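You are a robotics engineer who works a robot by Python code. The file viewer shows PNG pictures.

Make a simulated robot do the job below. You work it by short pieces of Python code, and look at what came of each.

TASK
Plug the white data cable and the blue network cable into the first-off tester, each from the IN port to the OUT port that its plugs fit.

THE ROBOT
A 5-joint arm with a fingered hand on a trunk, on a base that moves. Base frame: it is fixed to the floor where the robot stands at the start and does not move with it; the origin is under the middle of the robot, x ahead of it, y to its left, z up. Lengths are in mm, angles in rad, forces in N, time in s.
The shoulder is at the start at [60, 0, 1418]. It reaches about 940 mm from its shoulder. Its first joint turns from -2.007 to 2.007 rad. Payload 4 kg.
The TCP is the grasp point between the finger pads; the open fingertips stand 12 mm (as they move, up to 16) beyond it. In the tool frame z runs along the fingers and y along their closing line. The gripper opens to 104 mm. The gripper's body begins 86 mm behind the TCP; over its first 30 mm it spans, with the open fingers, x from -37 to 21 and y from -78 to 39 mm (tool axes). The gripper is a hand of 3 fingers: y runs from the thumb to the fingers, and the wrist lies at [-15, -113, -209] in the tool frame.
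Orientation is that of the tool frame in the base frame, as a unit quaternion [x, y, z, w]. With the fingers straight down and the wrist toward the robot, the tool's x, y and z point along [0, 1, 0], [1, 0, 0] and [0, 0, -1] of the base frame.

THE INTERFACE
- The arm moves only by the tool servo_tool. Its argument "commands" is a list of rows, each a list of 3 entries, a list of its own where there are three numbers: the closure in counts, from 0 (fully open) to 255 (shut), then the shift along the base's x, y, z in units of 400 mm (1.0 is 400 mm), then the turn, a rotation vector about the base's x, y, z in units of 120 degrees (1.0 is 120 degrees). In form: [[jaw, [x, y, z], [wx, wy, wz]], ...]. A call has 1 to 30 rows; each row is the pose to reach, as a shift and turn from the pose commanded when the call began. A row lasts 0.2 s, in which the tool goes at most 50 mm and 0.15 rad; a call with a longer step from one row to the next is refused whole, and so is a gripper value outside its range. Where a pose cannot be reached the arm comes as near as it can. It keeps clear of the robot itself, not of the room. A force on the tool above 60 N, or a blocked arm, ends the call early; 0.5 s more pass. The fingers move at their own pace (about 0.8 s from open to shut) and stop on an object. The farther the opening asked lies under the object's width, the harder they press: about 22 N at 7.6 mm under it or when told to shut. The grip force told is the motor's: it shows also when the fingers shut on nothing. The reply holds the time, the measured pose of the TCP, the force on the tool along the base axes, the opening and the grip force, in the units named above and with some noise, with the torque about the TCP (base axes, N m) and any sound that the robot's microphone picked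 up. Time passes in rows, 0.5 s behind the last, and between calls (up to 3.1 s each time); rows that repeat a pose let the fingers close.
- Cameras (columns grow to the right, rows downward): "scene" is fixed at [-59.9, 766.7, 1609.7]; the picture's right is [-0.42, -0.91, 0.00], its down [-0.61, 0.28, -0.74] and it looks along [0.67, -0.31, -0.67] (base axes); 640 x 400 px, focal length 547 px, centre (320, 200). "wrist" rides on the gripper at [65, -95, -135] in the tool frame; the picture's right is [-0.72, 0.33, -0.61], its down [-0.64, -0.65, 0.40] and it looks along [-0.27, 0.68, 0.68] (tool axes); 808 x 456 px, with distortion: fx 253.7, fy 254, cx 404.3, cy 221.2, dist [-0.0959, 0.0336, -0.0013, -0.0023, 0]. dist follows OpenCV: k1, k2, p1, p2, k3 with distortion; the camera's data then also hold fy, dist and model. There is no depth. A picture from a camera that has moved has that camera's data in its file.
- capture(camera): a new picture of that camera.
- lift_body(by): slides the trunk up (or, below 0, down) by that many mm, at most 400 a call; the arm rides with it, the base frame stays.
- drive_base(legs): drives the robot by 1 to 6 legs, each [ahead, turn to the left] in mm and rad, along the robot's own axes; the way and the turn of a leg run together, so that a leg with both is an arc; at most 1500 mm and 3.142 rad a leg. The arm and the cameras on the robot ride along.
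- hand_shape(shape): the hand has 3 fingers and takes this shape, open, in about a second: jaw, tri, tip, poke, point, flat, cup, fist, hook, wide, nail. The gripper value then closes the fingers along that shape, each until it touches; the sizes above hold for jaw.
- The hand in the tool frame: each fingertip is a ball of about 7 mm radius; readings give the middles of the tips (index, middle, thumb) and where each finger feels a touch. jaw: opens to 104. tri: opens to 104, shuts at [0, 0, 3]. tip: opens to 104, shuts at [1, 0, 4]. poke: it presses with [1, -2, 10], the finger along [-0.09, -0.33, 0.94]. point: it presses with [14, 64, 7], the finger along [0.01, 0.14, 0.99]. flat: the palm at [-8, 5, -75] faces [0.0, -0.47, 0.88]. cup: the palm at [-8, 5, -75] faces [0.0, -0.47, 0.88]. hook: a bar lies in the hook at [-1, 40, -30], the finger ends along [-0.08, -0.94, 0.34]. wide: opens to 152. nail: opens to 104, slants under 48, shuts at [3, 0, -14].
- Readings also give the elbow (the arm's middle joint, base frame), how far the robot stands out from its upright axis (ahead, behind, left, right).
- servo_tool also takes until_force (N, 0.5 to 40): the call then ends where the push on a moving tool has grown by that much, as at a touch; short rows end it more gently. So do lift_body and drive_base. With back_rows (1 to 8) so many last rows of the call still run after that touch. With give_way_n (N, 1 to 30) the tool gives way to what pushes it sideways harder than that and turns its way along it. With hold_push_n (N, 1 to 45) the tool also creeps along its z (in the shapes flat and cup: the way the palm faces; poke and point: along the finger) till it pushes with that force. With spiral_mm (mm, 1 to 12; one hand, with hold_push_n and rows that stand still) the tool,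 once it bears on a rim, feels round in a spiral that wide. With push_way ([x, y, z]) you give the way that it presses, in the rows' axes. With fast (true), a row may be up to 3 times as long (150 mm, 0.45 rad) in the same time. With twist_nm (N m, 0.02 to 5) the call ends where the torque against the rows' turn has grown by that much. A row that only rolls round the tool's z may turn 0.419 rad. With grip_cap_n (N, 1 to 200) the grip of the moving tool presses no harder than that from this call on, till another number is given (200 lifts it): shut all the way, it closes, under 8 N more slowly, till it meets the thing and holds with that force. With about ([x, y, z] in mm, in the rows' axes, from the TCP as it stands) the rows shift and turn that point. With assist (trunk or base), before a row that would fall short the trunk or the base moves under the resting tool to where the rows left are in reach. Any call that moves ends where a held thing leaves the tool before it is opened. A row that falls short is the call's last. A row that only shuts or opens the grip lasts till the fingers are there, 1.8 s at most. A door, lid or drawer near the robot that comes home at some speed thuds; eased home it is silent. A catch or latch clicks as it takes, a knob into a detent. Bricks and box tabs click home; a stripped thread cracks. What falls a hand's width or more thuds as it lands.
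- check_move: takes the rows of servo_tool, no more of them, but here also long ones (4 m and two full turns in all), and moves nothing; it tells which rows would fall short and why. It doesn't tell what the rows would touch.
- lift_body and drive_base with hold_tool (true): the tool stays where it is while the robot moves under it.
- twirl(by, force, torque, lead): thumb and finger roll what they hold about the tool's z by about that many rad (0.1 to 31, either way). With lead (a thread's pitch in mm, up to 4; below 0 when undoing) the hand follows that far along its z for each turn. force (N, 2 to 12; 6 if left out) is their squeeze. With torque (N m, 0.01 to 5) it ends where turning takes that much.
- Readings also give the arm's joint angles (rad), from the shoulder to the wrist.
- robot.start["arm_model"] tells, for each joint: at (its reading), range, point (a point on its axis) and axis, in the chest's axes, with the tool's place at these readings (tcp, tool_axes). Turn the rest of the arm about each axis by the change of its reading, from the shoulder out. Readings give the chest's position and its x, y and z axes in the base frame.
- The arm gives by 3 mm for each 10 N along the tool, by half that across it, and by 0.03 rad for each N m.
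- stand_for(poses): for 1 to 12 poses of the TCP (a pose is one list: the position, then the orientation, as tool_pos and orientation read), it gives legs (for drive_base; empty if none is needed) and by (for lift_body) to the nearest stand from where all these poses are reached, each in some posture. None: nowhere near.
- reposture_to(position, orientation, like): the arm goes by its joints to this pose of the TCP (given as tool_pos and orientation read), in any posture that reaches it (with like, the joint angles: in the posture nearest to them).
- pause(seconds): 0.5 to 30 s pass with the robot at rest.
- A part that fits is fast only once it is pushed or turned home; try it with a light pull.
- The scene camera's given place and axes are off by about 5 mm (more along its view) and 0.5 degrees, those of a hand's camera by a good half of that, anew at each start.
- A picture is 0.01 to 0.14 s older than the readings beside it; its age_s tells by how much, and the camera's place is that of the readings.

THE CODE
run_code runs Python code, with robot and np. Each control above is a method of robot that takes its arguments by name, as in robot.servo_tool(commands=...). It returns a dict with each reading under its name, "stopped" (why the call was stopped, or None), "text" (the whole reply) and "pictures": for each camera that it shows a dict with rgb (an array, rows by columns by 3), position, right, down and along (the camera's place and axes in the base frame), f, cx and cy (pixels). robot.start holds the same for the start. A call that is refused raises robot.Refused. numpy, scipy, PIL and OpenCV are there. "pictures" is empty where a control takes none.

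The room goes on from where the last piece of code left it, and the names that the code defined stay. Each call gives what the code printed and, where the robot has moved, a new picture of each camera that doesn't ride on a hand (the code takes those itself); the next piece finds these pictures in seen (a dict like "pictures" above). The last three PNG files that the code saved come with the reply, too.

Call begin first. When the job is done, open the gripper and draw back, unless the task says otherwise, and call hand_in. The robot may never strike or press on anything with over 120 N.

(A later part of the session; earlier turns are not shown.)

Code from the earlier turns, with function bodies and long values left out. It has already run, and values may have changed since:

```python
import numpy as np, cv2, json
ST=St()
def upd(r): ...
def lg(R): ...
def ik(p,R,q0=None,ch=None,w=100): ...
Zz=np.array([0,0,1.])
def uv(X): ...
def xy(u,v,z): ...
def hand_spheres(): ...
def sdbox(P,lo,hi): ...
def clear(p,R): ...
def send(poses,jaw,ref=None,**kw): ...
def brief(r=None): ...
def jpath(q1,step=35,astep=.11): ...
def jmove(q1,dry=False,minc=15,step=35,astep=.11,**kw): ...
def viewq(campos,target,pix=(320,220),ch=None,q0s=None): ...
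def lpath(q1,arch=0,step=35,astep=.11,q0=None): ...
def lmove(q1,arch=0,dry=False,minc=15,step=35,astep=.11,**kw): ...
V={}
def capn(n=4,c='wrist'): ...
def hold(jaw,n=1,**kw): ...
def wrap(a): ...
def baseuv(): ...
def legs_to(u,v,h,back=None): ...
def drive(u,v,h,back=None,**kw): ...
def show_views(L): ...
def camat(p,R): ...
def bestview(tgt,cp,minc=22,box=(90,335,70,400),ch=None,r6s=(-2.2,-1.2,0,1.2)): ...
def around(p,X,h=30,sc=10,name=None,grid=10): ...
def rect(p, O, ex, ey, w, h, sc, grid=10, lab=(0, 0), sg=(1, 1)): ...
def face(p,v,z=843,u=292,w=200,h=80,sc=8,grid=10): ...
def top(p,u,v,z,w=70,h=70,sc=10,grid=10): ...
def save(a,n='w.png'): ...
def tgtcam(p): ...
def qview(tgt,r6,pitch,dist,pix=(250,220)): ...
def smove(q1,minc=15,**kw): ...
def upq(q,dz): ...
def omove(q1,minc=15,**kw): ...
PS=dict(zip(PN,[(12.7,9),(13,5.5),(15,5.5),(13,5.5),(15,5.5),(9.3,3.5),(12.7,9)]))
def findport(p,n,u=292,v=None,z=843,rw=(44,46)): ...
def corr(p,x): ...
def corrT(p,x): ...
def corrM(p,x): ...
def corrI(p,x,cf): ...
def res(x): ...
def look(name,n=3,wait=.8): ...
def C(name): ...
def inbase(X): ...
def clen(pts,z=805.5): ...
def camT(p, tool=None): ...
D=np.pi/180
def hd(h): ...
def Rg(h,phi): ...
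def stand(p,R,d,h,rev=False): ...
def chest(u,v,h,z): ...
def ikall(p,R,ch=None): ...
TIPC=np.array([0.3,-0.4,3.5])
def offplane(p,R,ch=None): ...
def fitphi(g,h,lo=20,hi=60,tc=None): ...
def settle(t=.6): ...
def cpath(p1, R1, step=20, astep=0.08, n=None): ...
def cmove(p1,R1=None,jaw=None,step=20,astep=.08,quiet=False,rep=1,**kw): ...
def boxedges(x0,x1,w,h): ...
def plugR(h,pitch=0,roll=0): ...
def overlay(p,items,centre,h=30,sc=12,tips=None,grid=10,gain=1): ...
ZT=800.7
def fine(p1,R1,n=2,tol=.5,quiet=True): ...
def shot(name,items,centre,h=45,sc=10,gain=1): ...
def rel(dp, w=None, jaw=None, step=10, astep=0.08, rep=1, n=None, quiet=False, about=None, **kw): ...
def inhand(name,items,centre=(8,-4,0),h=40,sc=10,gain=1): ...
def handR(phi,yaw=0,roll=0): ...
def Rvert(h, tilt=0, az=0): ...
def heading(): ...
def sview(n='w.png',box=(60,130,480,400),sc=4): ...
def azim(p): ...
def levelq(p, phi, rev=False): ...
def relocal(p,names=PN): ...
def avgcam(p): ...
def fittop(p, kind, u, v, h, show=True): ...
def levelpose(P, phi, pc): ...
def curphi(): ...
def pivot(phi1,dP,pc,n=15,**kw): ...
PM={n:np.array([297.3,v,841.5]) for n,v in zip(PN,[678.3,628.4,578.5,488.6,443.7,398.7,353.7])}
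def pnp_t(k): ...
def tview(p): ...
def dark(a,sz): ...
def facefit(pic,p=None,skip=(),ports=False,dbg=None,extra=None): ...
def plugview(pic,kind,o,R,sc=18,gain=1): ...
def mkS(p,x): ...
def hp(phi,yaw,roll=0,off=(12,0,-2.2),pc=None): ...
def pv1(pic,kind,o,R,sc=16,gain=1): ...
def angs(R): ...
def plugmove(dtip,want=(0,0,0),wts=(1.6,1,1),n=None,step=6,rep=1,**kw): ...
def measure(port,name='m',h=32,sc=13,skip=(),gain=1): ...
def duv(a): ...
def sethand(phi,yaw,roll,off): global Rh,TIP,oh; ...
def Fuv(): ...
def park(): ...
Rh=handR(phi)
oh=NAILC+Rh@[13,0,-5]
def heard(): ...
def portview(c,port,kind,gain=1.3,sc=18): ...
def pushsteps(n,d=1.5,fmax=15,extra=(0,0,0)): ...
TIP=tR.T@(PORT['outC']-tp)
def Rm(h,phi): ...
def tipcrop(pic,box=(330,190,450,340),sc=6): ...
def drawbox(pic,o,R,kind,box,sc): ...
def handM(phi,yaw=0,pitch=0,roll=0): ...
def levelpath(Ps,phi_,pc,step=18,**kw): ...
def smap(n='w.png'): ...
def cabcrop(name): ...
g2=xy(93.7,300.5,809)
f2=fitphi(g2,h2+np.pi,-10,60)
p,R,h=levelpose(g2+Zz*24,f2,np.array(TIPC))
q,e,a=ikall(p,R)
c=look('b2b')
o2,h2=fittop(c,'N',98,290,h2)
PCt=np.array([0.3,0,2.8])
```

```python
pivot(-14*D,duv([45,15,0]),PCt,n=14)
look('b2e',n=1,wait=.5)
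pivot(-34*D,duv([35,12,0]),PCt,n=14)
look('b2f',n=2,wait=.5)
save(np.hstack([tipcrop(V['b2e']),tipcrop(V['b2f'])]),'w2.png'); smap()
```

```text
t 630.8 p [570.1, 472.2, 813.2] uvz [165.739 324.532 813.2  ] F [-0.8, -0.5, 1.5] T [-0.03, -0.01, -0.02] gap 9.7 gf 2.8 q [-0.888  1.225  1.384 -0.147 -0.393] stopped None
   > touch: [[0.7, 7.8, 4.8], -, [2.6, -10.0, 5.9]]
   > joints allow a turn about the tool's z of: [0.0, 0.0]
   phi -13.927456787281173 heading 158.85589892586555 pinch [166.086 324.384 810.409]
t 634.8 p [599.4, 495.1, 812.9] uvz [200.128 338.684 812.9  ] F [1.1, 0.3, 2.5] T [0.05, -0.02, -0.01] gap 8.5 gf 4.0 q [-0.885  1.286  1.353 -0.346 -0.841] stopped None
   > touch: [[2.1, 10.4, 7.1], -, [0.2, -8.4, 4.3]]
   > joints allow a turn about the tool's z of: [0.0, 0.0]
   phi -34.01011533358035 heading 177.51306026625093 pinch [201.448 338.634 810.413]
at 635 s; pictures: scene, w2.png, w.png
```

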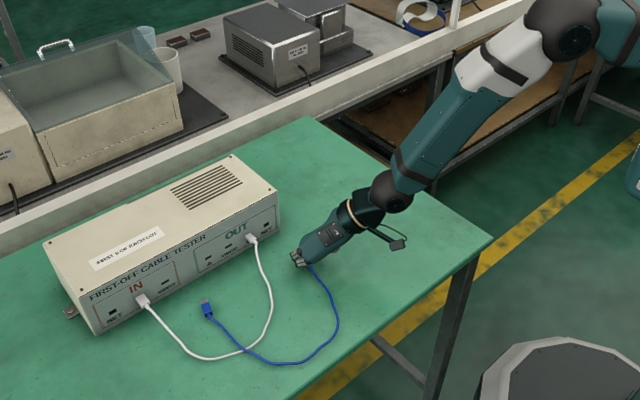

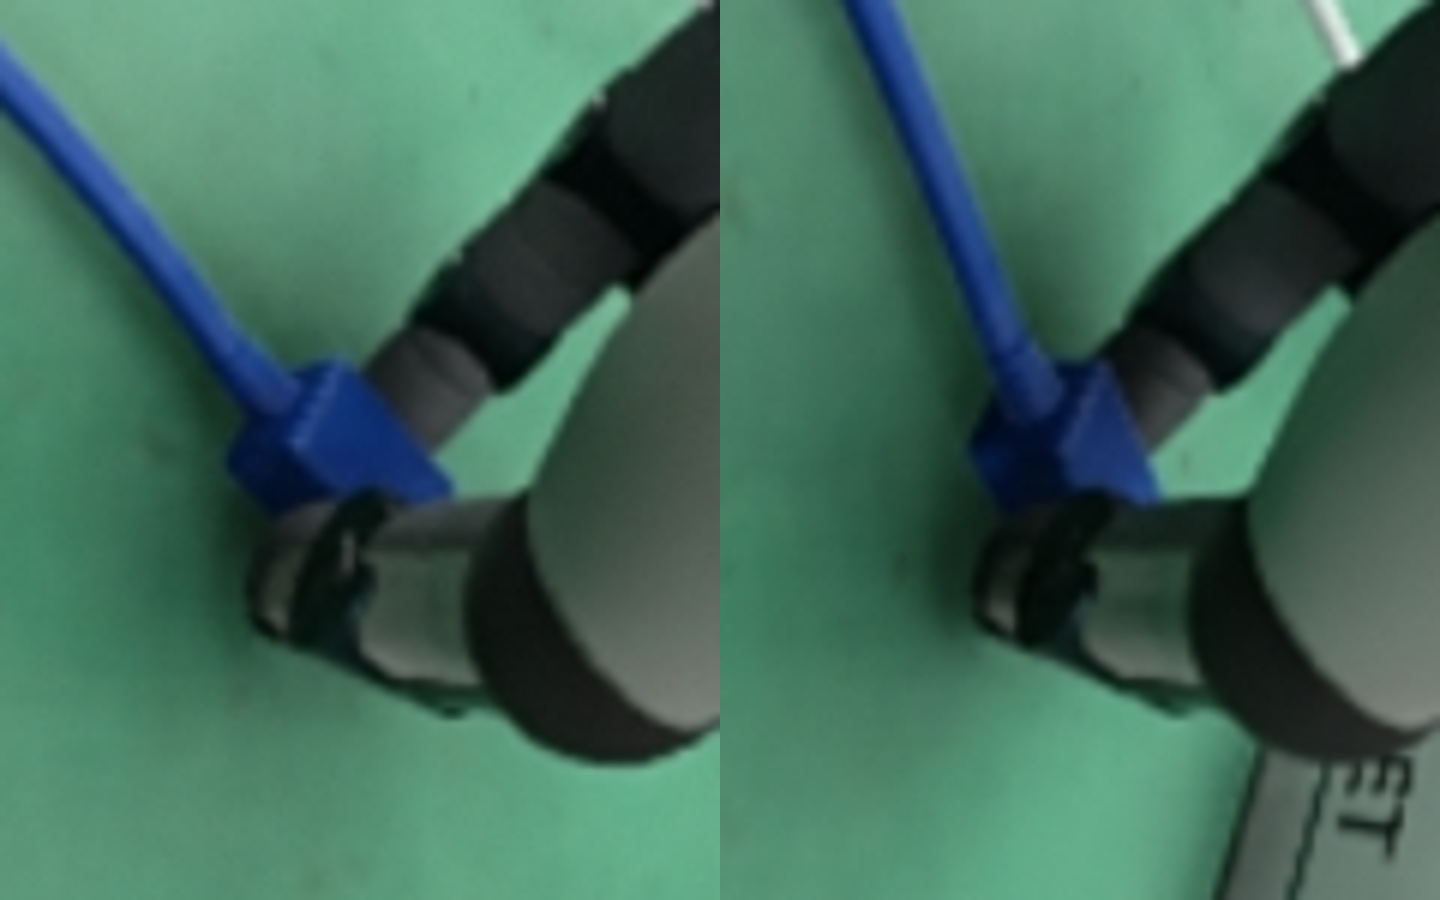

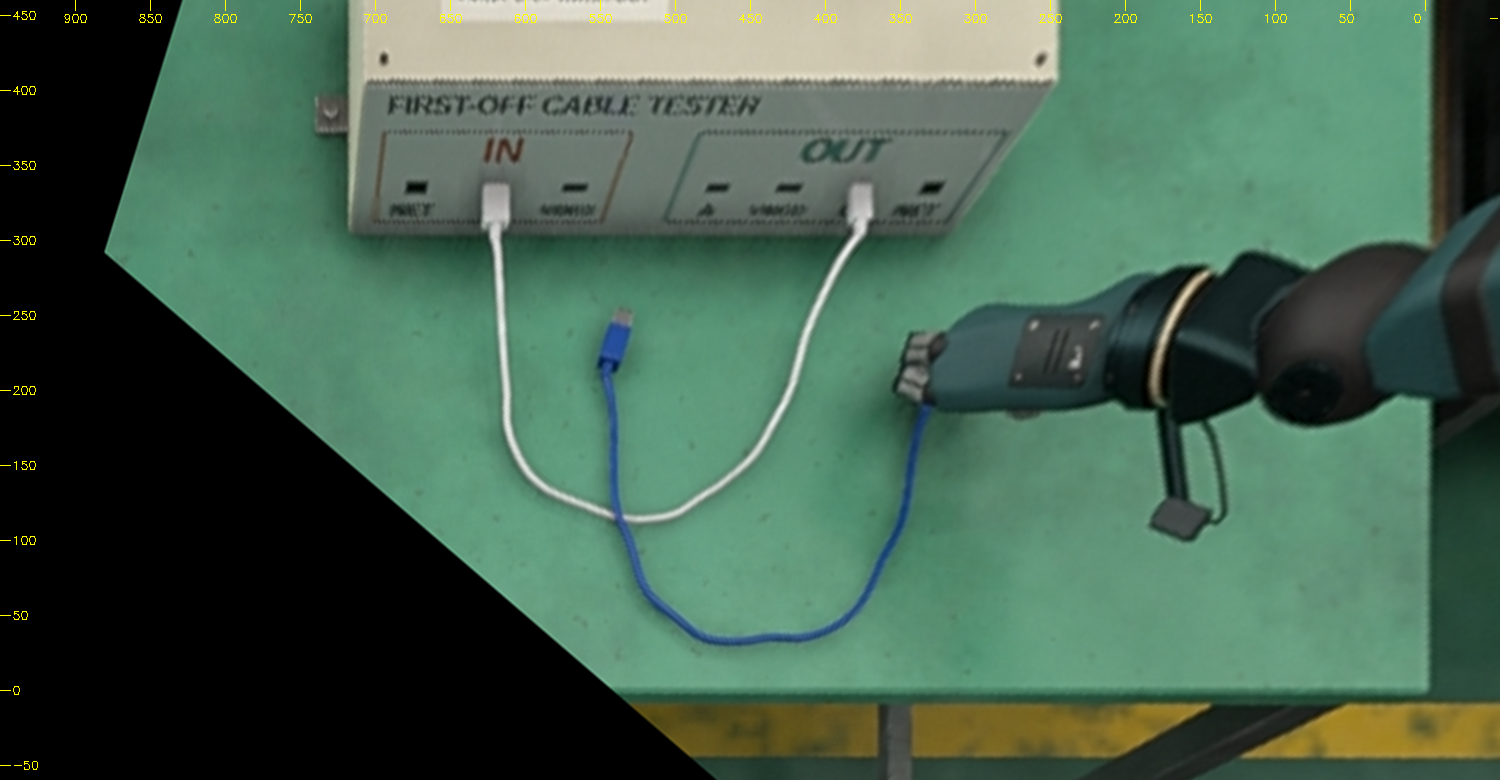

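```python
pivot(-46*D,duv([5,10,0]),PCt,n=10)
settle(2)
hold(195,2); brief()
rel(Zz*70,about=TIPC,step=8)
c=look('b2g',n=2,wait=2)
o2,h2=fittop(c,'N',218,348,0)
save(top(c,205,350,ZT+12,70,70,10),'w2.png'); smap()
```

```text
t 637.6 p [601.3, 503.9, 811.2] uvz [204.33  346.646 811.2  ] F [-0.2, -0.6, 0.2] T [0.02, 0.02, -0.02] gap 8.1 gf 2.6 q [-0.897  1.328  1.37  -0.536 -1.049] stopped None
   > touch: [[0.0, 7.3, 4.8], -, [0.3, -8.1, 3.7]]
   > joints allow a turn about the tool's z of: [0.0, 0.0]
   phi -46.039119958924054 heading 185.3779349403063 pinch [206.13  346.806 809.04 ]
t 640.9 p [601.4, 504.2, 811.1] uvz [204.507 346.908 811.1  ] F [1.1, 0.8, -0.3] T [0.01, -0.01, 0.02] gap 23.8 gf 0.1 q [-0.897  1.328  1.368 -0.534 -1.047] stopped None
   > mean force: [-0.12, -0.1, 0.16]
   > joints allow a turn about the tool's z of: [0.0, 0.0]
t 643.2 p [601.4, 503.4, 880.3] uvz [204.292 346.137 880.3  ] F [-0.1, 0.1, 0.3] T [0.01, -0.01, 0.0] gap 23.8 gf 0.1 q [-0.897  1.145  1.508 -0.49  -1.049] stopped None
   > joints allow a turn about the tool's z of: [0.0, 0.0]
fit N [218.147 345.965 806.7  ] -5.366666951543569
at 645 s; pictures: scene, w2.png, w.png
```

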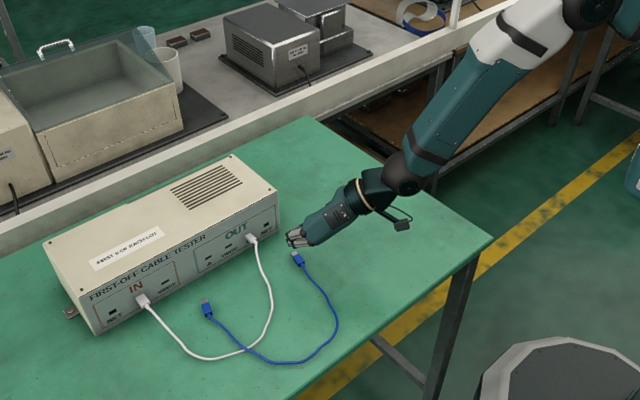

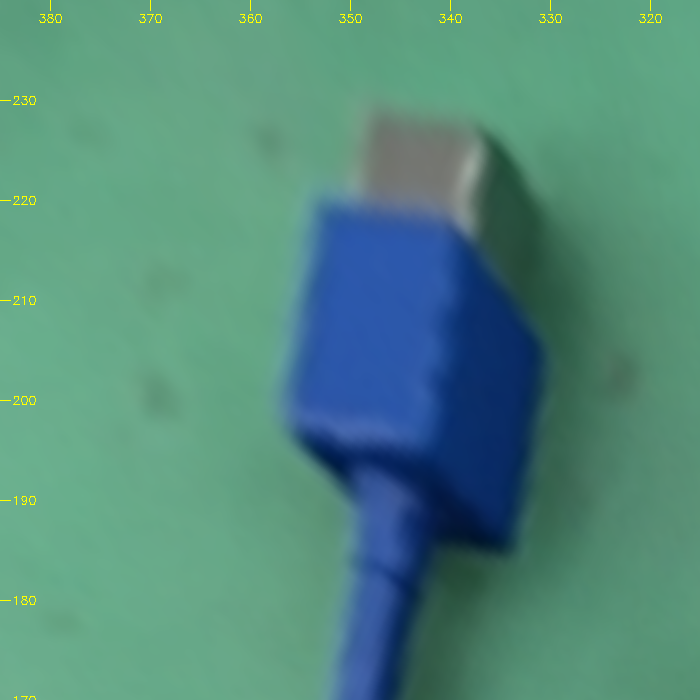

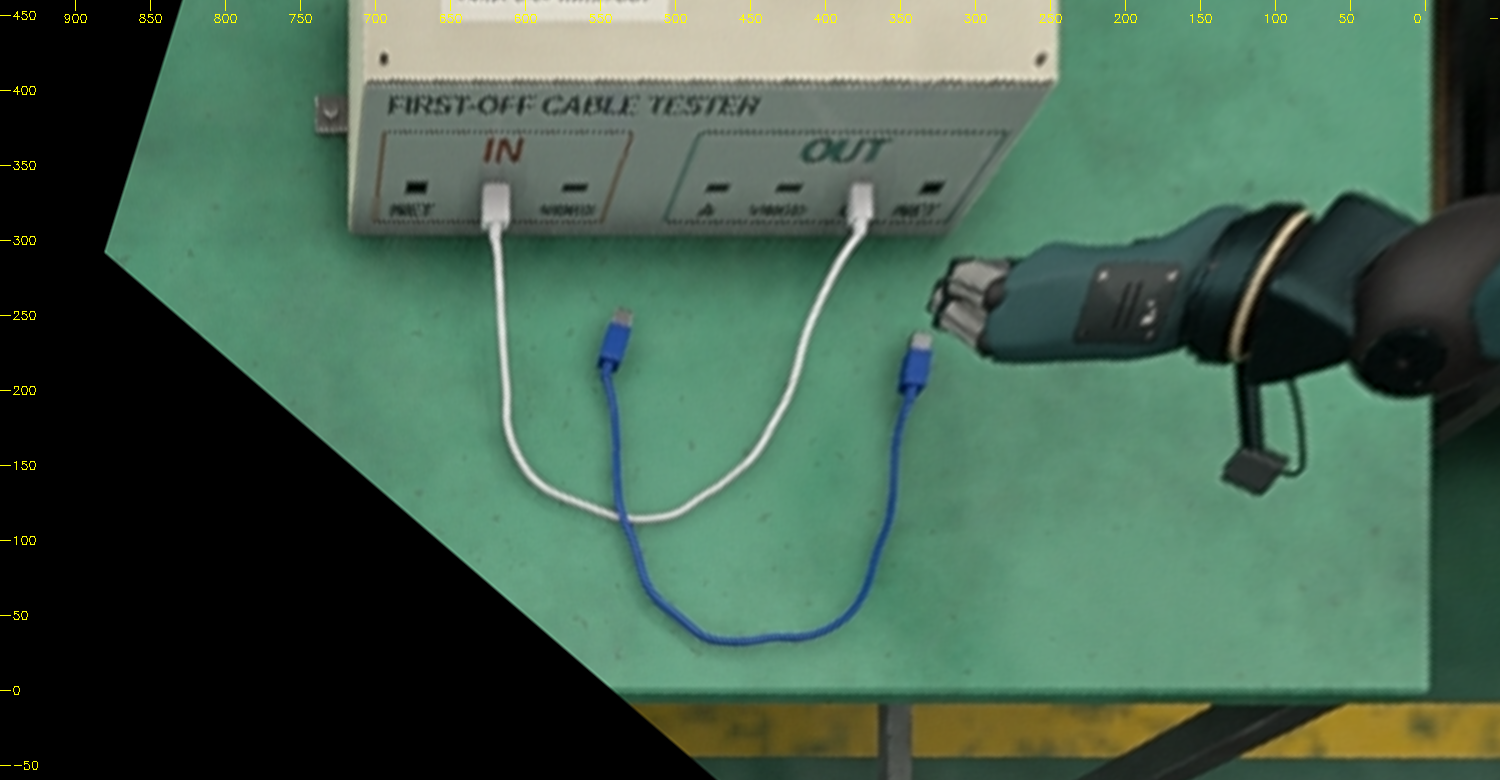

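```python
park()
drive(-465,-190,0,back=True)
drive(-470,965,0,back=False)
print(baseuv())
smap()
```

```text
rows 16 min clear [206.057 127.94 ] err 0.0
t 651.1 p [474.5, 348.8, 1060.3] uvz [  40.408  231.478 1060.3  ] F [-0.2, 0.4, 0.4] T [0.01, 0.0, -0.04] gap 23.8 gf 0.2 q [-0.901  0.353  2.248 -0.204  0.602] stopped None
   > joints allow a turn about the tool's z of: [0.0, 0.0]
rows 14 min clear [248.198 239.773]
t 654.6 p [791.8, 33.5, 1059.8] uvz [ 260.945 -157.697 1059.8  ] F [0.3, 0.0, 0.8] T [0.02, -0.01, 0.0] gap 23.8 gf 0.0 q [ 0.003  0.354  2.251 -0.208  0.602] stopped None
   > joints allow a turn about the tool's z of: [0.0, 0.0]
legs [[0.0, -0.007233529171166708], [-159.06171207116162, 0.0], [0.0, 0.0042335291711665946]]
t 656.6 p [636.0, -10.1, 1059.3] uvz [  99.16  -157.675 1059.3  ] F [-0.6, -0.2, 0.2] T [0.01, 0.01, 0.0] gap 23.8 gf 0.1 q [ 0.003  0.353  2.253 -0.206  0.602] stopped None
base [-469.994 -190.224    0.002] [610.0, 286.0, 326.0, 326.0]
legs [[0.0, 1.568801417139949], [1155.2241510200072, 0.0], [0.0, -1.5708014171399485]]
t 670.4 p [339.3, 1116.1, 1058.5] uvz [ 117.095 1006.815 1058.5  ] F [0.1, -0.2, 0.4] T [0.06, -0.02, 0.03] gap 23.8 gf 0.0 q [ 0.003  0.353  2.253 -0.208  0.602] stopped None
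base [-454.501  999.664   -0.037] [610.0, 286.0, 326.0, 326.0]
[-454.501  999.664   -0.037]
at 670 s; pictures: scene, w.png
```

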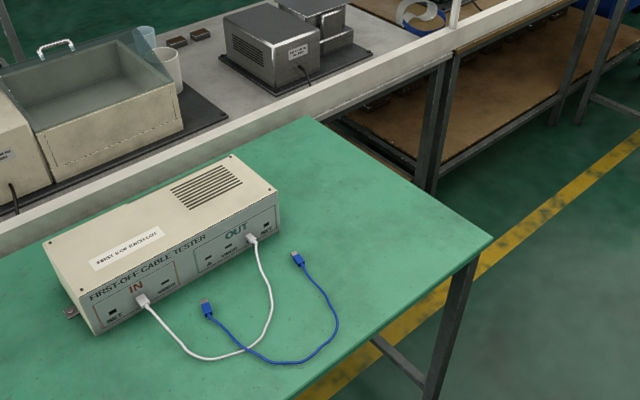

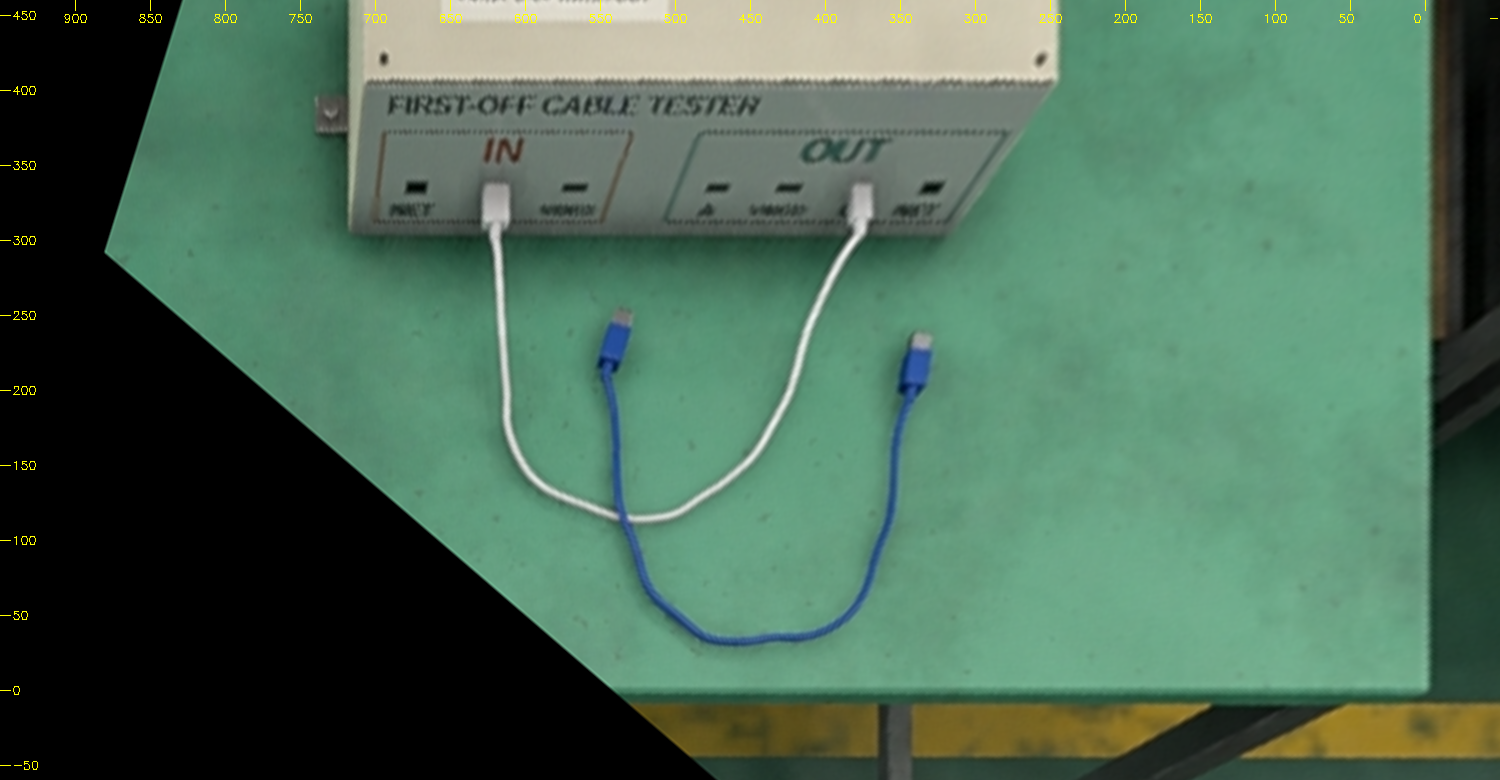

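```python
for f in (36,40,44,48):
    R=Rg(0,f*D); P=xy(297.3-18,353.7+2.2,841.5); p=P-R@TIPC
    for d in (560,600,640):
        print(f,d,np.round(stand(p,R,d,0),1))
print(ST.cp, PM, PS)
```

```text
36 560 [-262.7  910.5    0. ]
36 600 [-287.3  942.1    0. ]
36 640 [-311.9  973.6    0. ]
40 560 [-292.7  895.     0. ]
40 600 [-318.7  925.5    0. ]
40 640 [-344.6  955.9    0. ]
44 560 [-319.2  880.7    0. ]
44 600 [-346.3  910.1    0. ]
44 640 [-373.4  939.5    0. ]
48 560 [-342.4  867.7    0. ]
48 600 [-370.4  896.2    0. ]
48 640 [-398.5  924.7    0. ]
[-208.8  953.1 1227.9] {'inNET': array([297.3, 678.3, 841.5]), 'inA': array([297.3, 628.4, 841.5]), 'inV': array([297.3, 578.5, 841.5]), 'outA': array([297.3, 488.6, 841.5]), 'outV': array([297.3, 443.7, 841.5]), 'outC': array([297.3, 398.7, 841.5]), 'outNET': array([297.3, 353.7, 841.5])} {'inNET': (12.7, 9), 'inA': (13, 5.5), 'inV': (15, 5.5), 'outA': (13, 5.5), 'outV': (15, 5.5), 'outC': (9.3, 3.5), 'outNET': (12.7, 9)}
at 670 s; pictures: none, as the robot has not moved
```

```python
drive(-530,910,0,back=True)
drive(-304,910,0,back=False)
upd(robot.lift_body(by=-45)); brief(); print(ST.cp)
g2=xy(207,347.5,809.5); h2=-7.5*D
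f2=fitphi(g2,h2,20,70); print(f2/D)
p,R,h=levelpose(g2,f2,np.array(TIPC)); print(ikall(p,R))
for f in (f2/D,f2/D-5):
    p,R,h=levelpose(xy(279,356,841),f*D,np.array(TIPC)); print(f,h/D,ikall(p,R),clear(p,R))
```

```text
legs [[0.0, 0.9079531710241682], [-117.21706717367971, 0.0], [0.0, -0.8709531710241678]]
t 676.3 p [275.1, 1054.9, 1059.6] uvz [  38.772  965.191 1059.6  ] F [0.1, 0.7, -1.2] T [0.01, 0.02, -0.01] gap 23.8 gf 0.0 q [ 0.002  0.353  2.253 -0.208  0.602] stopped None
base [-524.927  906.503    0.048] [610.0, 286.0, 326.0, 326.0]
legs [[0.0, -0.03217166400010463], [220.95495828288878, 0.0], [0.0, -0.015828335999895415]]
t 678.9 p [502.3, 1093.2, 1059.0] uvz [ 267.885  940.814 1059.   ] F [-0.8, -0.6, 0.0] T [0.0, -0.01, 0.01] gap 23.8 gf 0.3 q [ 0.003  0.353  2.253 -0.208  0.602] stopped None
base [-300.198  905.784    0.001] [609.0, 286.0, 326.0, 326.0]
t 680.0 p [503.8, 1094.3, 1015.0] uvz [ 269.626  941.469 1015.   ] F [-0.4, 0.3, -0.4] T [-0.02, 0.03, -0.02] gap 23.8 gf 0.0 q [ 0.003  0.354  2.253 -0.209  0.602] stopped None
[ -37.1  911.1 1181.7]
44.194968000095486
(array([ 0.956,  1.256,  1.419, -0.495,  1.017]), np.float64(0.00026035914834505905), np.float64(2.2867615084212353e-05))
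44.194968000095486 -2.676490574187498 (array([ 0.872,  1.253,  1.278, -0.351,  1.017]), np.float64(0.00017268044008012602), np.float64(1.6023897858944883e-05)) (np.float64(32.0849084499838), np.float64(1.8291478366091383))
39.194968000095486 0.1612057106169651 (array([ 0.871,  1.244,  1.245, -0.251,  0.935]), np.float64(0.00012348896225753344), np.float64(1.1999584596815854e-05)) (np.float64(32.06750000189959), np.float64(2.5837124133678344))
at 680 s; pictures: scene
```

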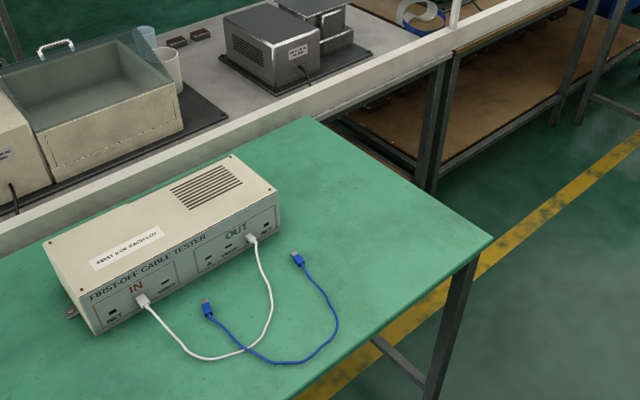

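```python
p,R,h=levelpose(g2+Zz*40,f2,np.array(TIPC)); q,e,a=ikall(p,R)
jmove(np.r_[q[0],ST.q[1:]])
ST.jaw=187
lmove(q,arch=10)
c=look('b2h'); save(c['rgb'],'raw.png'); print(uv(ST.p+ST.R@TIPC))
o2,h2=fittop(c,'N',218,346,h2)
save(top(c,207,347,ZT+12,70,70,10),'w.png')
```

```text
rows 14 min clear [201.612  95.122]
t 683.6 p [435.5, 630.0, 1011.0] uvz [  78.67   512.779 1011.   ] F [-0.3, -0.1, 0.3] T [-0.01, 0.0, 0.01] gap 23.8 gf 0.2 q [ 0.956  0.36   2.26  -0.223  0.604] stopped None
   > joints allow a turn about the tool's z of: [0.0, 0.0]
rows 9 min clear [40.576 72.168] err 0.0
t 686.1 p [602.3, 502.0, 857.7] uvz [204.781 344.546 857.7  ] F [0.8, -0.3, -0.6] T [0.03, -0.04, -0.03] gap 25.7 gf 0.1 q [ 0.956  1.143  1.494 -0.454  1.014] stopped None
   > joints allow a turn about the tool's z of: [0.0, 0.0]
[207.728 344.839 855.587]
fit N [218.  346.  806.7] -7.499999618544364
at 687 s; pictures: scene, raw.png, w.png
```

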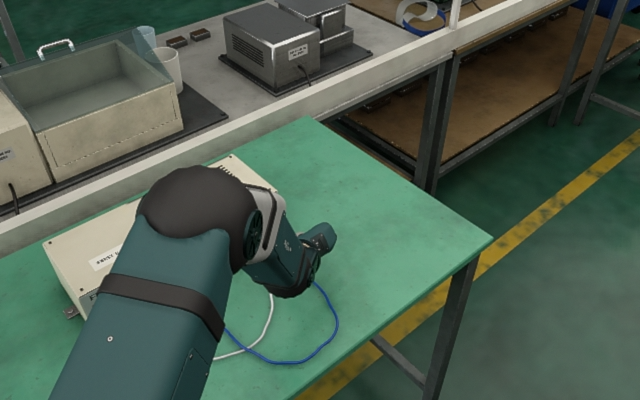

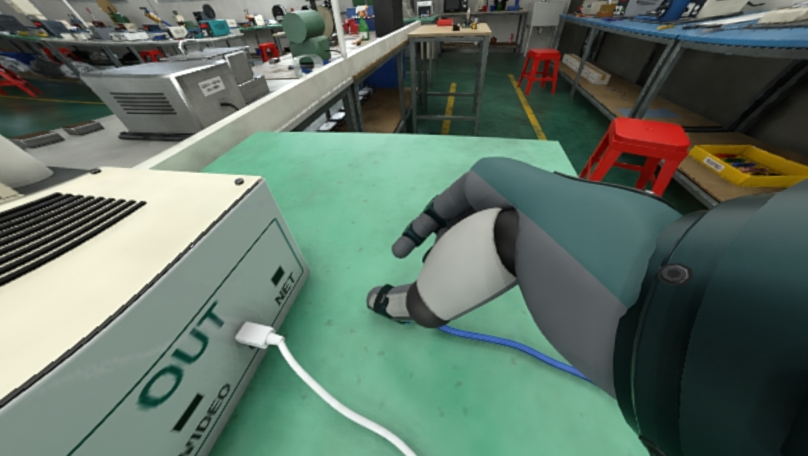

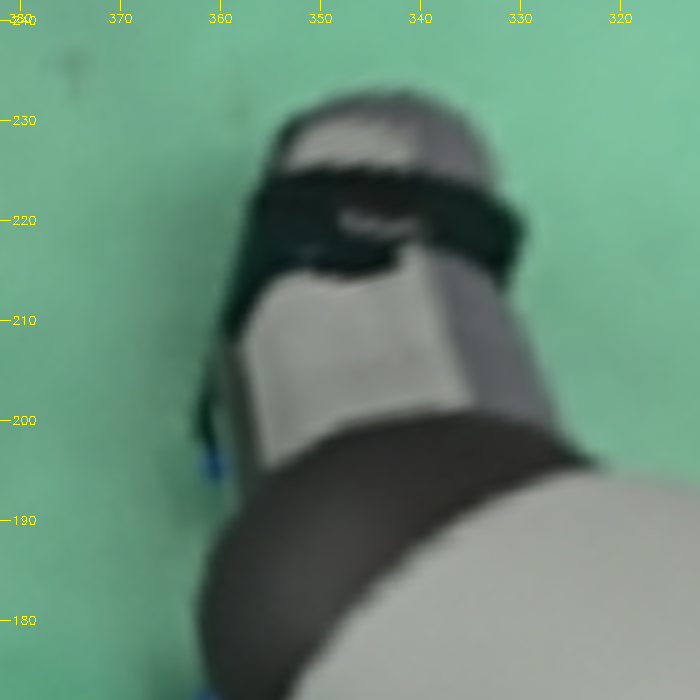

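```python
levelpath([xy(203,368,836)],f2,TIPC,step=8)
c=look('b2i'); print(uv(ST.p+ST.R@TIPC))
o2,h2=fittop(c,'N',218,346,-7.5*D)
save(top(c,207,347,ZT+12,70,70,10),'w.png')
```

```text
t 688.0 p [592.1, 520.4, 838.0] uvz [199.92  365.015 838.   ] F [0.4, 0.4, -0.3] T [0.01, -0.01, 0.04] gap 25.7 gf 0.0 q [ 0.944  1.162  1.546 -0.534  1.021] stopped None
   > joints allow a turn about the tool's z of: [0.0, 0.0]
   heading -6.783013188844385 pinch [202.612 365.089 835.71 ]
[202.735 365.158 835.81 ]
fit N [216.063 346.117 806.7  ] -10.578518593670644
at 689 s; pictures: scene, w.png
```

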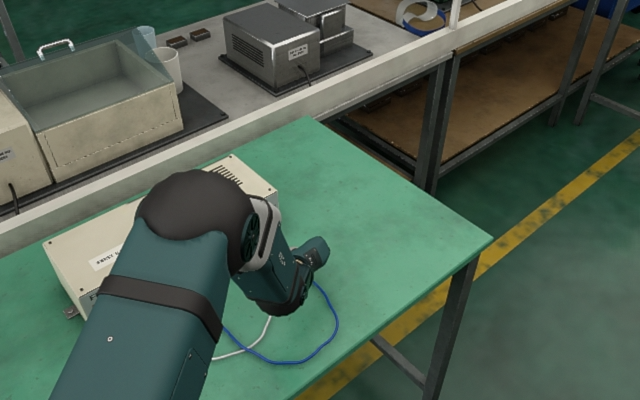

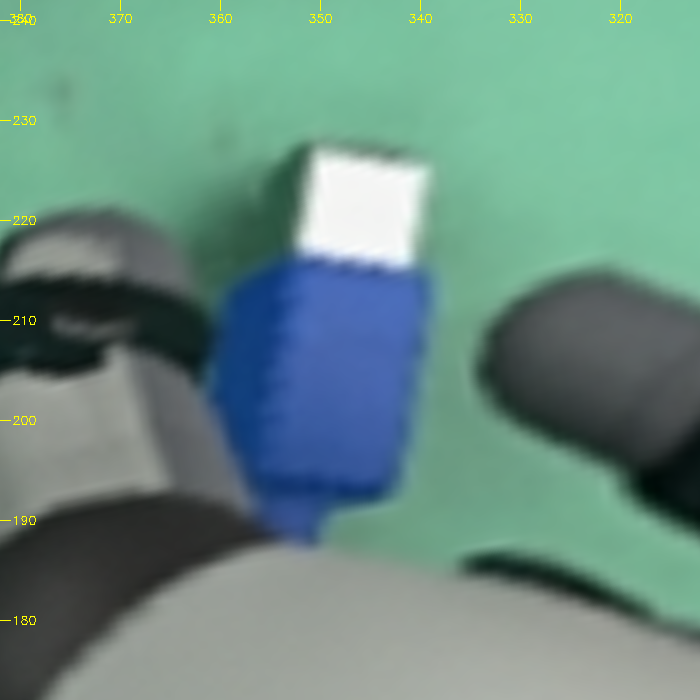

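```python
cur=uv(ST.p+ST.R@TIPC)
rel(duv([202.6-cur[0],348-cur[1],-10]),about=TIPC,step=5,quiet=True,rep=2)
cur=uv(ST.p+ST.R@TIPC); print(cur)
rel(duv([202.6-cur[0],348-cur[1],-9]),about=TIPC,step=3,quiet=True)
rel(-Zz*12,about=TIPC,step=1,until_force=2.5)
print(uv(ST.p+ST.R@TIPC),[uv(ST.p+ST.R@np.array(t)) for t in ST.r['fingertips']])
c=look('b2j',n=2)
save(top(c,207,347,ZT+12,70,70,10),'w.png')
```

```text
[203.766 348.423 825.202]
t 693.7 p [596.4, 504.5, 812.0] uvz [199.773 348.545 812.   ] F [-0.3, 0.8, 0.5] T [0.05, 0.0, -0.01] gap 25.9 gf 0.1 q [ 0.96   1.251  1.436 -0.511  1.012] stopped stopped in row 10: the force on the tool changed by as much as was asked; the commanded pose now lies on the row's line, as far along as the tool got
   > touch: [-, -, [-4.8, -23.6, 12.1]]
   > joints allow a turn about the tool's z of: [0.0, 0.0]
   > stopped in row 10: the force on the tool changed by as much as was asked; the commanded pose now lies on the row's line, as far along as the tool got
[202.46  348.581 809.702] [array([199.712, 327.154, 808.91 ]), array([161.417, 356.802, 839.218]), array([204.52 , 370.804, 809.584])]
at 695 s; pictures: scene, w.png
```

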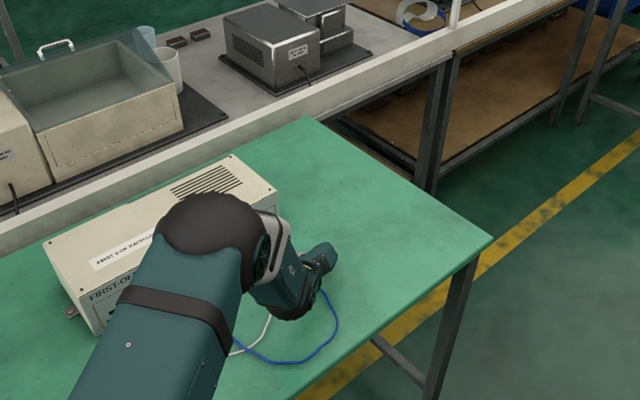

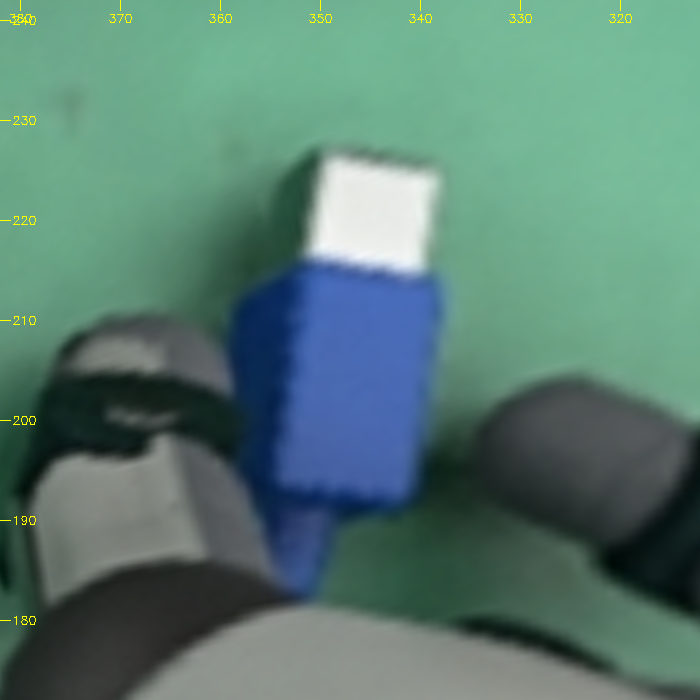

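```python
rel(duv([1.2,-1.6,0]),about=TIPC,quiet=True)
hold(255,5,grip_cap_n=5,hold_push_n=3.5,push_way=[0,0,-1]); brief(); print(ST.r['fingertips'])
hold(255,3,grip_cap_n=12); brief()
hold(255,3,grip_cap_n=200); brief(); print(ST.r['fingertips'])
look('b2k',n=2,wait=.5)
KIND='N'; PC=np.array([0.3,0,2.8]); FG=curphi()/D; print(FG)
sethand(FG,0,0,(13,0,-2.2))
save(plugview(V['b2k'],KIND,oh,Rh),'w.png')
```

```text
t 697.4 p [598.6, 502.9, 811.3] uvz [201.461 346.411 811.3  ] F [-1.0, -0.1, 3.0] T [0.01, 0.01, 0.0] gap 11.4 gf 5.2 q [ 0.96   1.257  1.428 -0.51   1.014] stopped None
   > mean force: [-0.77, 0.02, 3.23]
   > touch: [[1.1, 6.8, 4.2], -, [-0.5, -9.4, 5.5]]
   > joints allow a turn about the tool's z of: [0.0, 0.0]
[[0.8, 11.7, 3.8], [-9.2, -3.9, -56.6], [1.0, -13.4, 3.0]]
t 698.1 p [598.7, 503.0, 811.4] uvz [201.584 346.48  811.4  ] F [-0.5, -0.4, 2.4] T [0.06, 0.03, 0.05] gap 10.1 gf 12.2 q [ 0.96   1.257  1.428 -0.51   1.014] stopped None
   > mean force: [-0.39, 0.06, 2.91]
   > touch: [[0.6, 6.5, 3.9], -, [-0.4, -8.7, 3.7]]
   > joints allow a turn about the tool's z of: [0.0, 0.0]
t 698.8 p [598.7, 503.4, 811.2] uvz [201.692 346.865 811.2  ] F [-0.3, 1.3, 2.9] T [0.05, 0.0, 0.01] gap 8.9 gf 21.8 q [ 0.96   1.257  1.429 -0.508  1.014] stopped None
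   > mean force: [-0.62, 0.73, 3.02]
   > touch: [[1.2, 7.4, 4.2], -, [0.4, -8.4, 4.1]]
   > joints allow a turn about the tool's z of: [0.0, 0.0]
[[0.7, 11.5, 4.6], [-9.4, -2.0, -58.5], [0.6, -12.4, 3.1]]
44.249312255293475
at 699 s; pictures: scene, w.png
```

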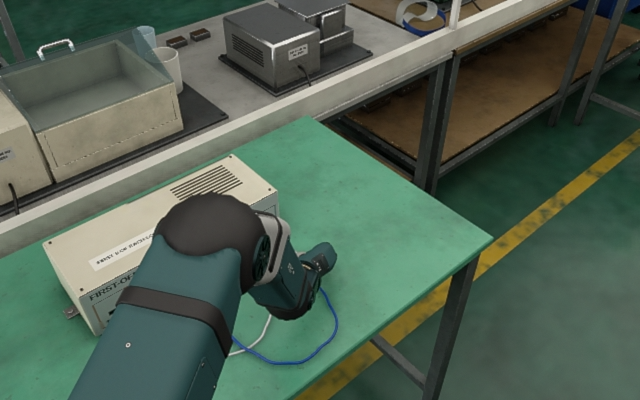

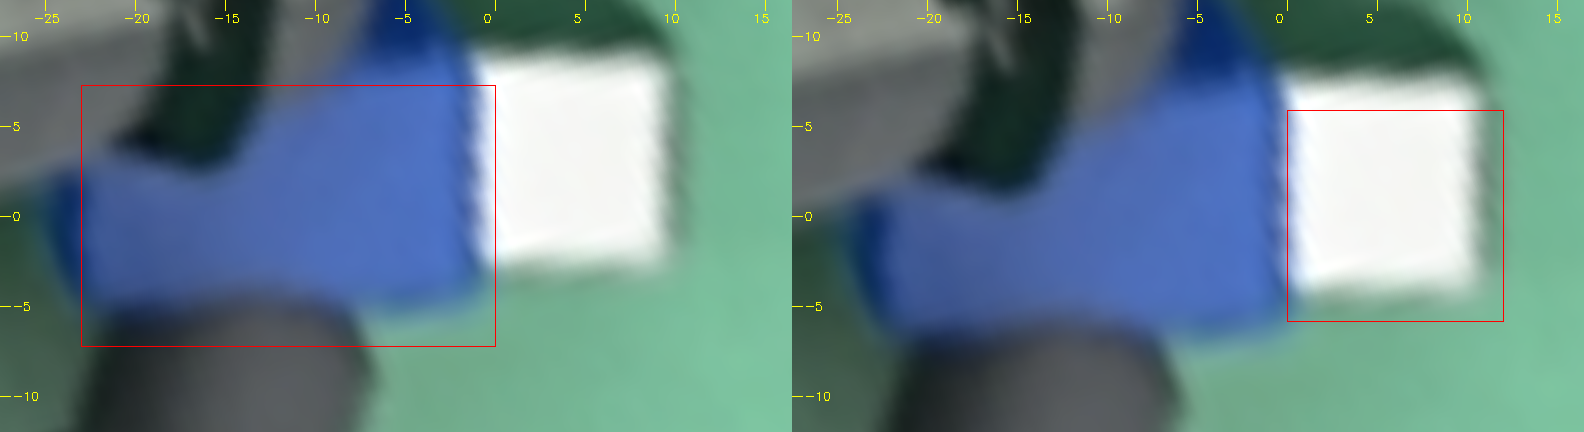

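```python
PC=np.array([0.65,-0.45,3.8])
sethand(FG,3.5,0,(12,0,-2.4))
a=plugview(V['b2k'],KIND,oh,Rh)
rel(Zz*8,about=PC,step=2,quiet=True)
rel(duv([10,1,26]),about=PC,step=5,rep=2)
look('b2l',n=3,wait=.6); print(ST.r['fingertips'],ST.r['finger_force'],ST.r['finger_gap'])
save(np.vstack([a,plugview(V['b2l'],KIND,oh,Rh)]),'w.png')
```

```text
t 702.2 p [607.3, 506.9, 843.7] uvz [210.917 347.917 843.7  ] F [-1.0, 0.4, -0.4] T [-0.05, 0.03, 0.0] gap 8.8 gf 9.9 q [ 0.948  1.182  1.468 -0.473  1.019] stopped None
   > mean force: [0.26, -0.04, 0.39]
   > touch: [[1.3, 7.8, 3.9], -, [-0.3, -7.2, 3.1]]
   > joints allow a turn about the tool's z of: [0.0, 0.0]
[[0.9, 11.9, 3.9], [-9.0, -1.4, -58.5], [1.6, -13.2, 2.8]] 9.7 7.7
at 703 s; pictures: scene, w.png
```

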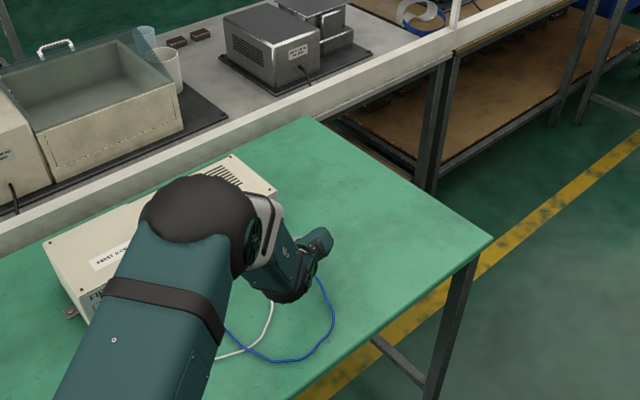

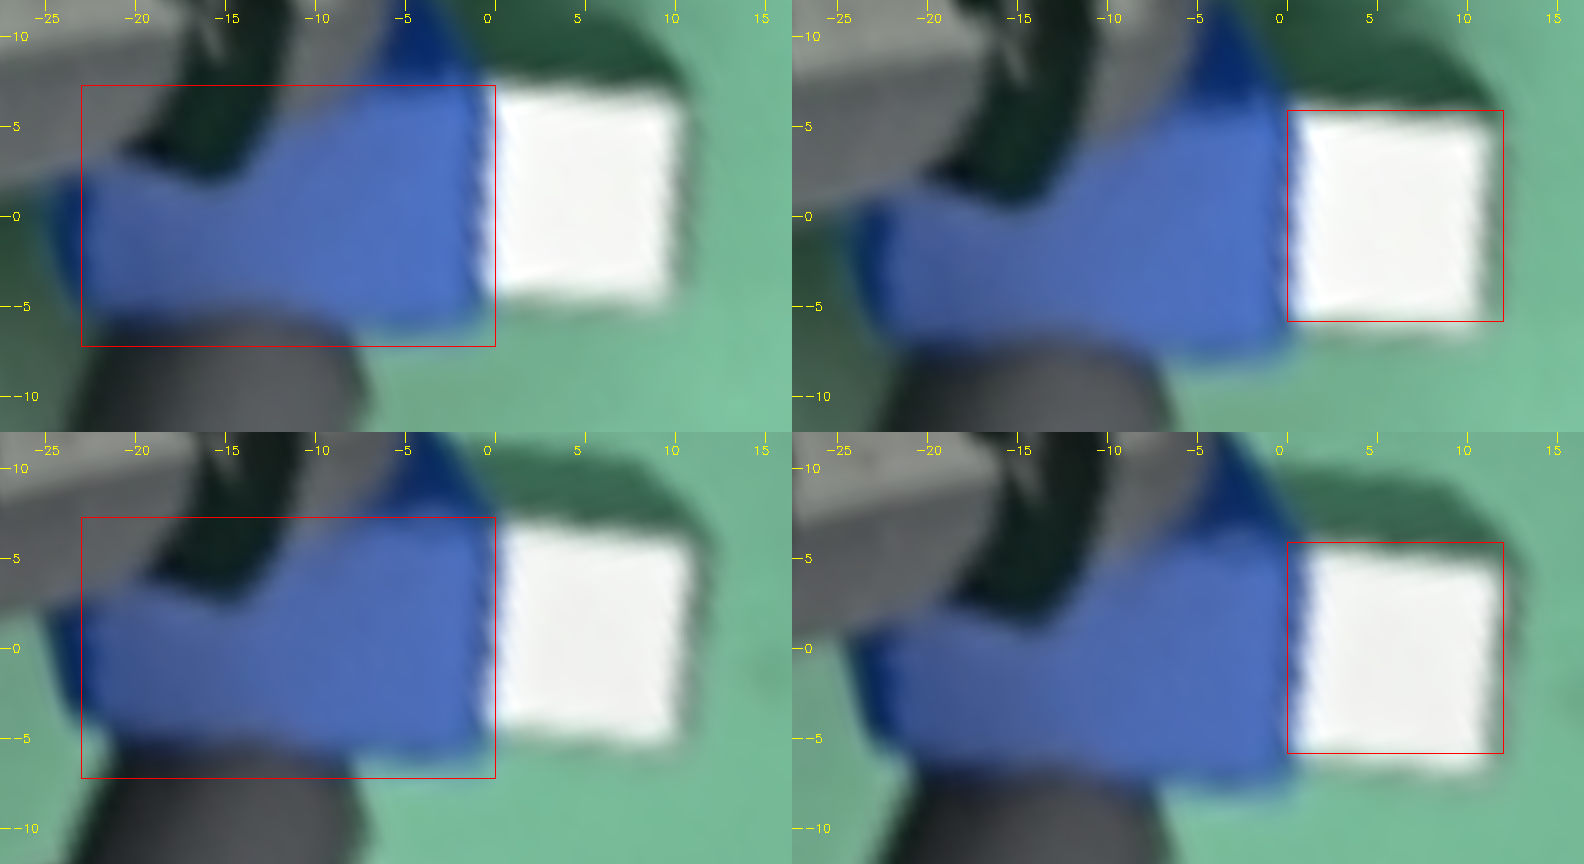

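```python
sethand(FG-1,-0.3,0,(12.6,0.5,-2.4))
a=plugview(V['b2l'],KIND,oh,Rh)
tip=uv(ST.p+ST.R@TIP); print(tip,angs(ST.R))
tgt=PM['outNET']+np.array([-14,2.2,-1.0])
plugmove(duv(tgt-tip),step=5,rep=2)
im=measure('outNET','m1',h=40,sc=10,skip=('outC',))
save(np.vstack([a,plugview(V['m1'],KIND,oh,Rh)]),'w.png'); save(im,'w2.png')
```

```text
[238.669 345.243 839.645] [-0.195  1.168 -7.441]
t 705.3 p [648.2, 525.4, 845.3] uvz [255.29  354.704 845.3  ] F [0.0, -0.6, 0.0] T [0.01, 0.01, -0.03] gap 7.8 gf 9.8 q [ 0.892  1.211  1.351 -0.361  0.965] stopped None
   > mean force: [-0.11, 0.29, 0.09]
   > touch: [[0.8, 6.8, 4.7], -, [0.6, -8.1, 2.7]]
   > joints allow a turn about the tool's z of: [0.0, 0.0]
   plug roll,pitch,yaw [-0.584 -1.571 -2.418]
facefit [ 1.156 -0.595  1.621] [ 1.993  3.443 -3.936] rms 0.024
tip - port (u,v,z) [-13.654   0.075   0.366] angs [-0.521 -1.802 -2.578] F [-0.09, -0.01, -0.17]
at 706 s; pictures: scene, w.png, w2.png
```

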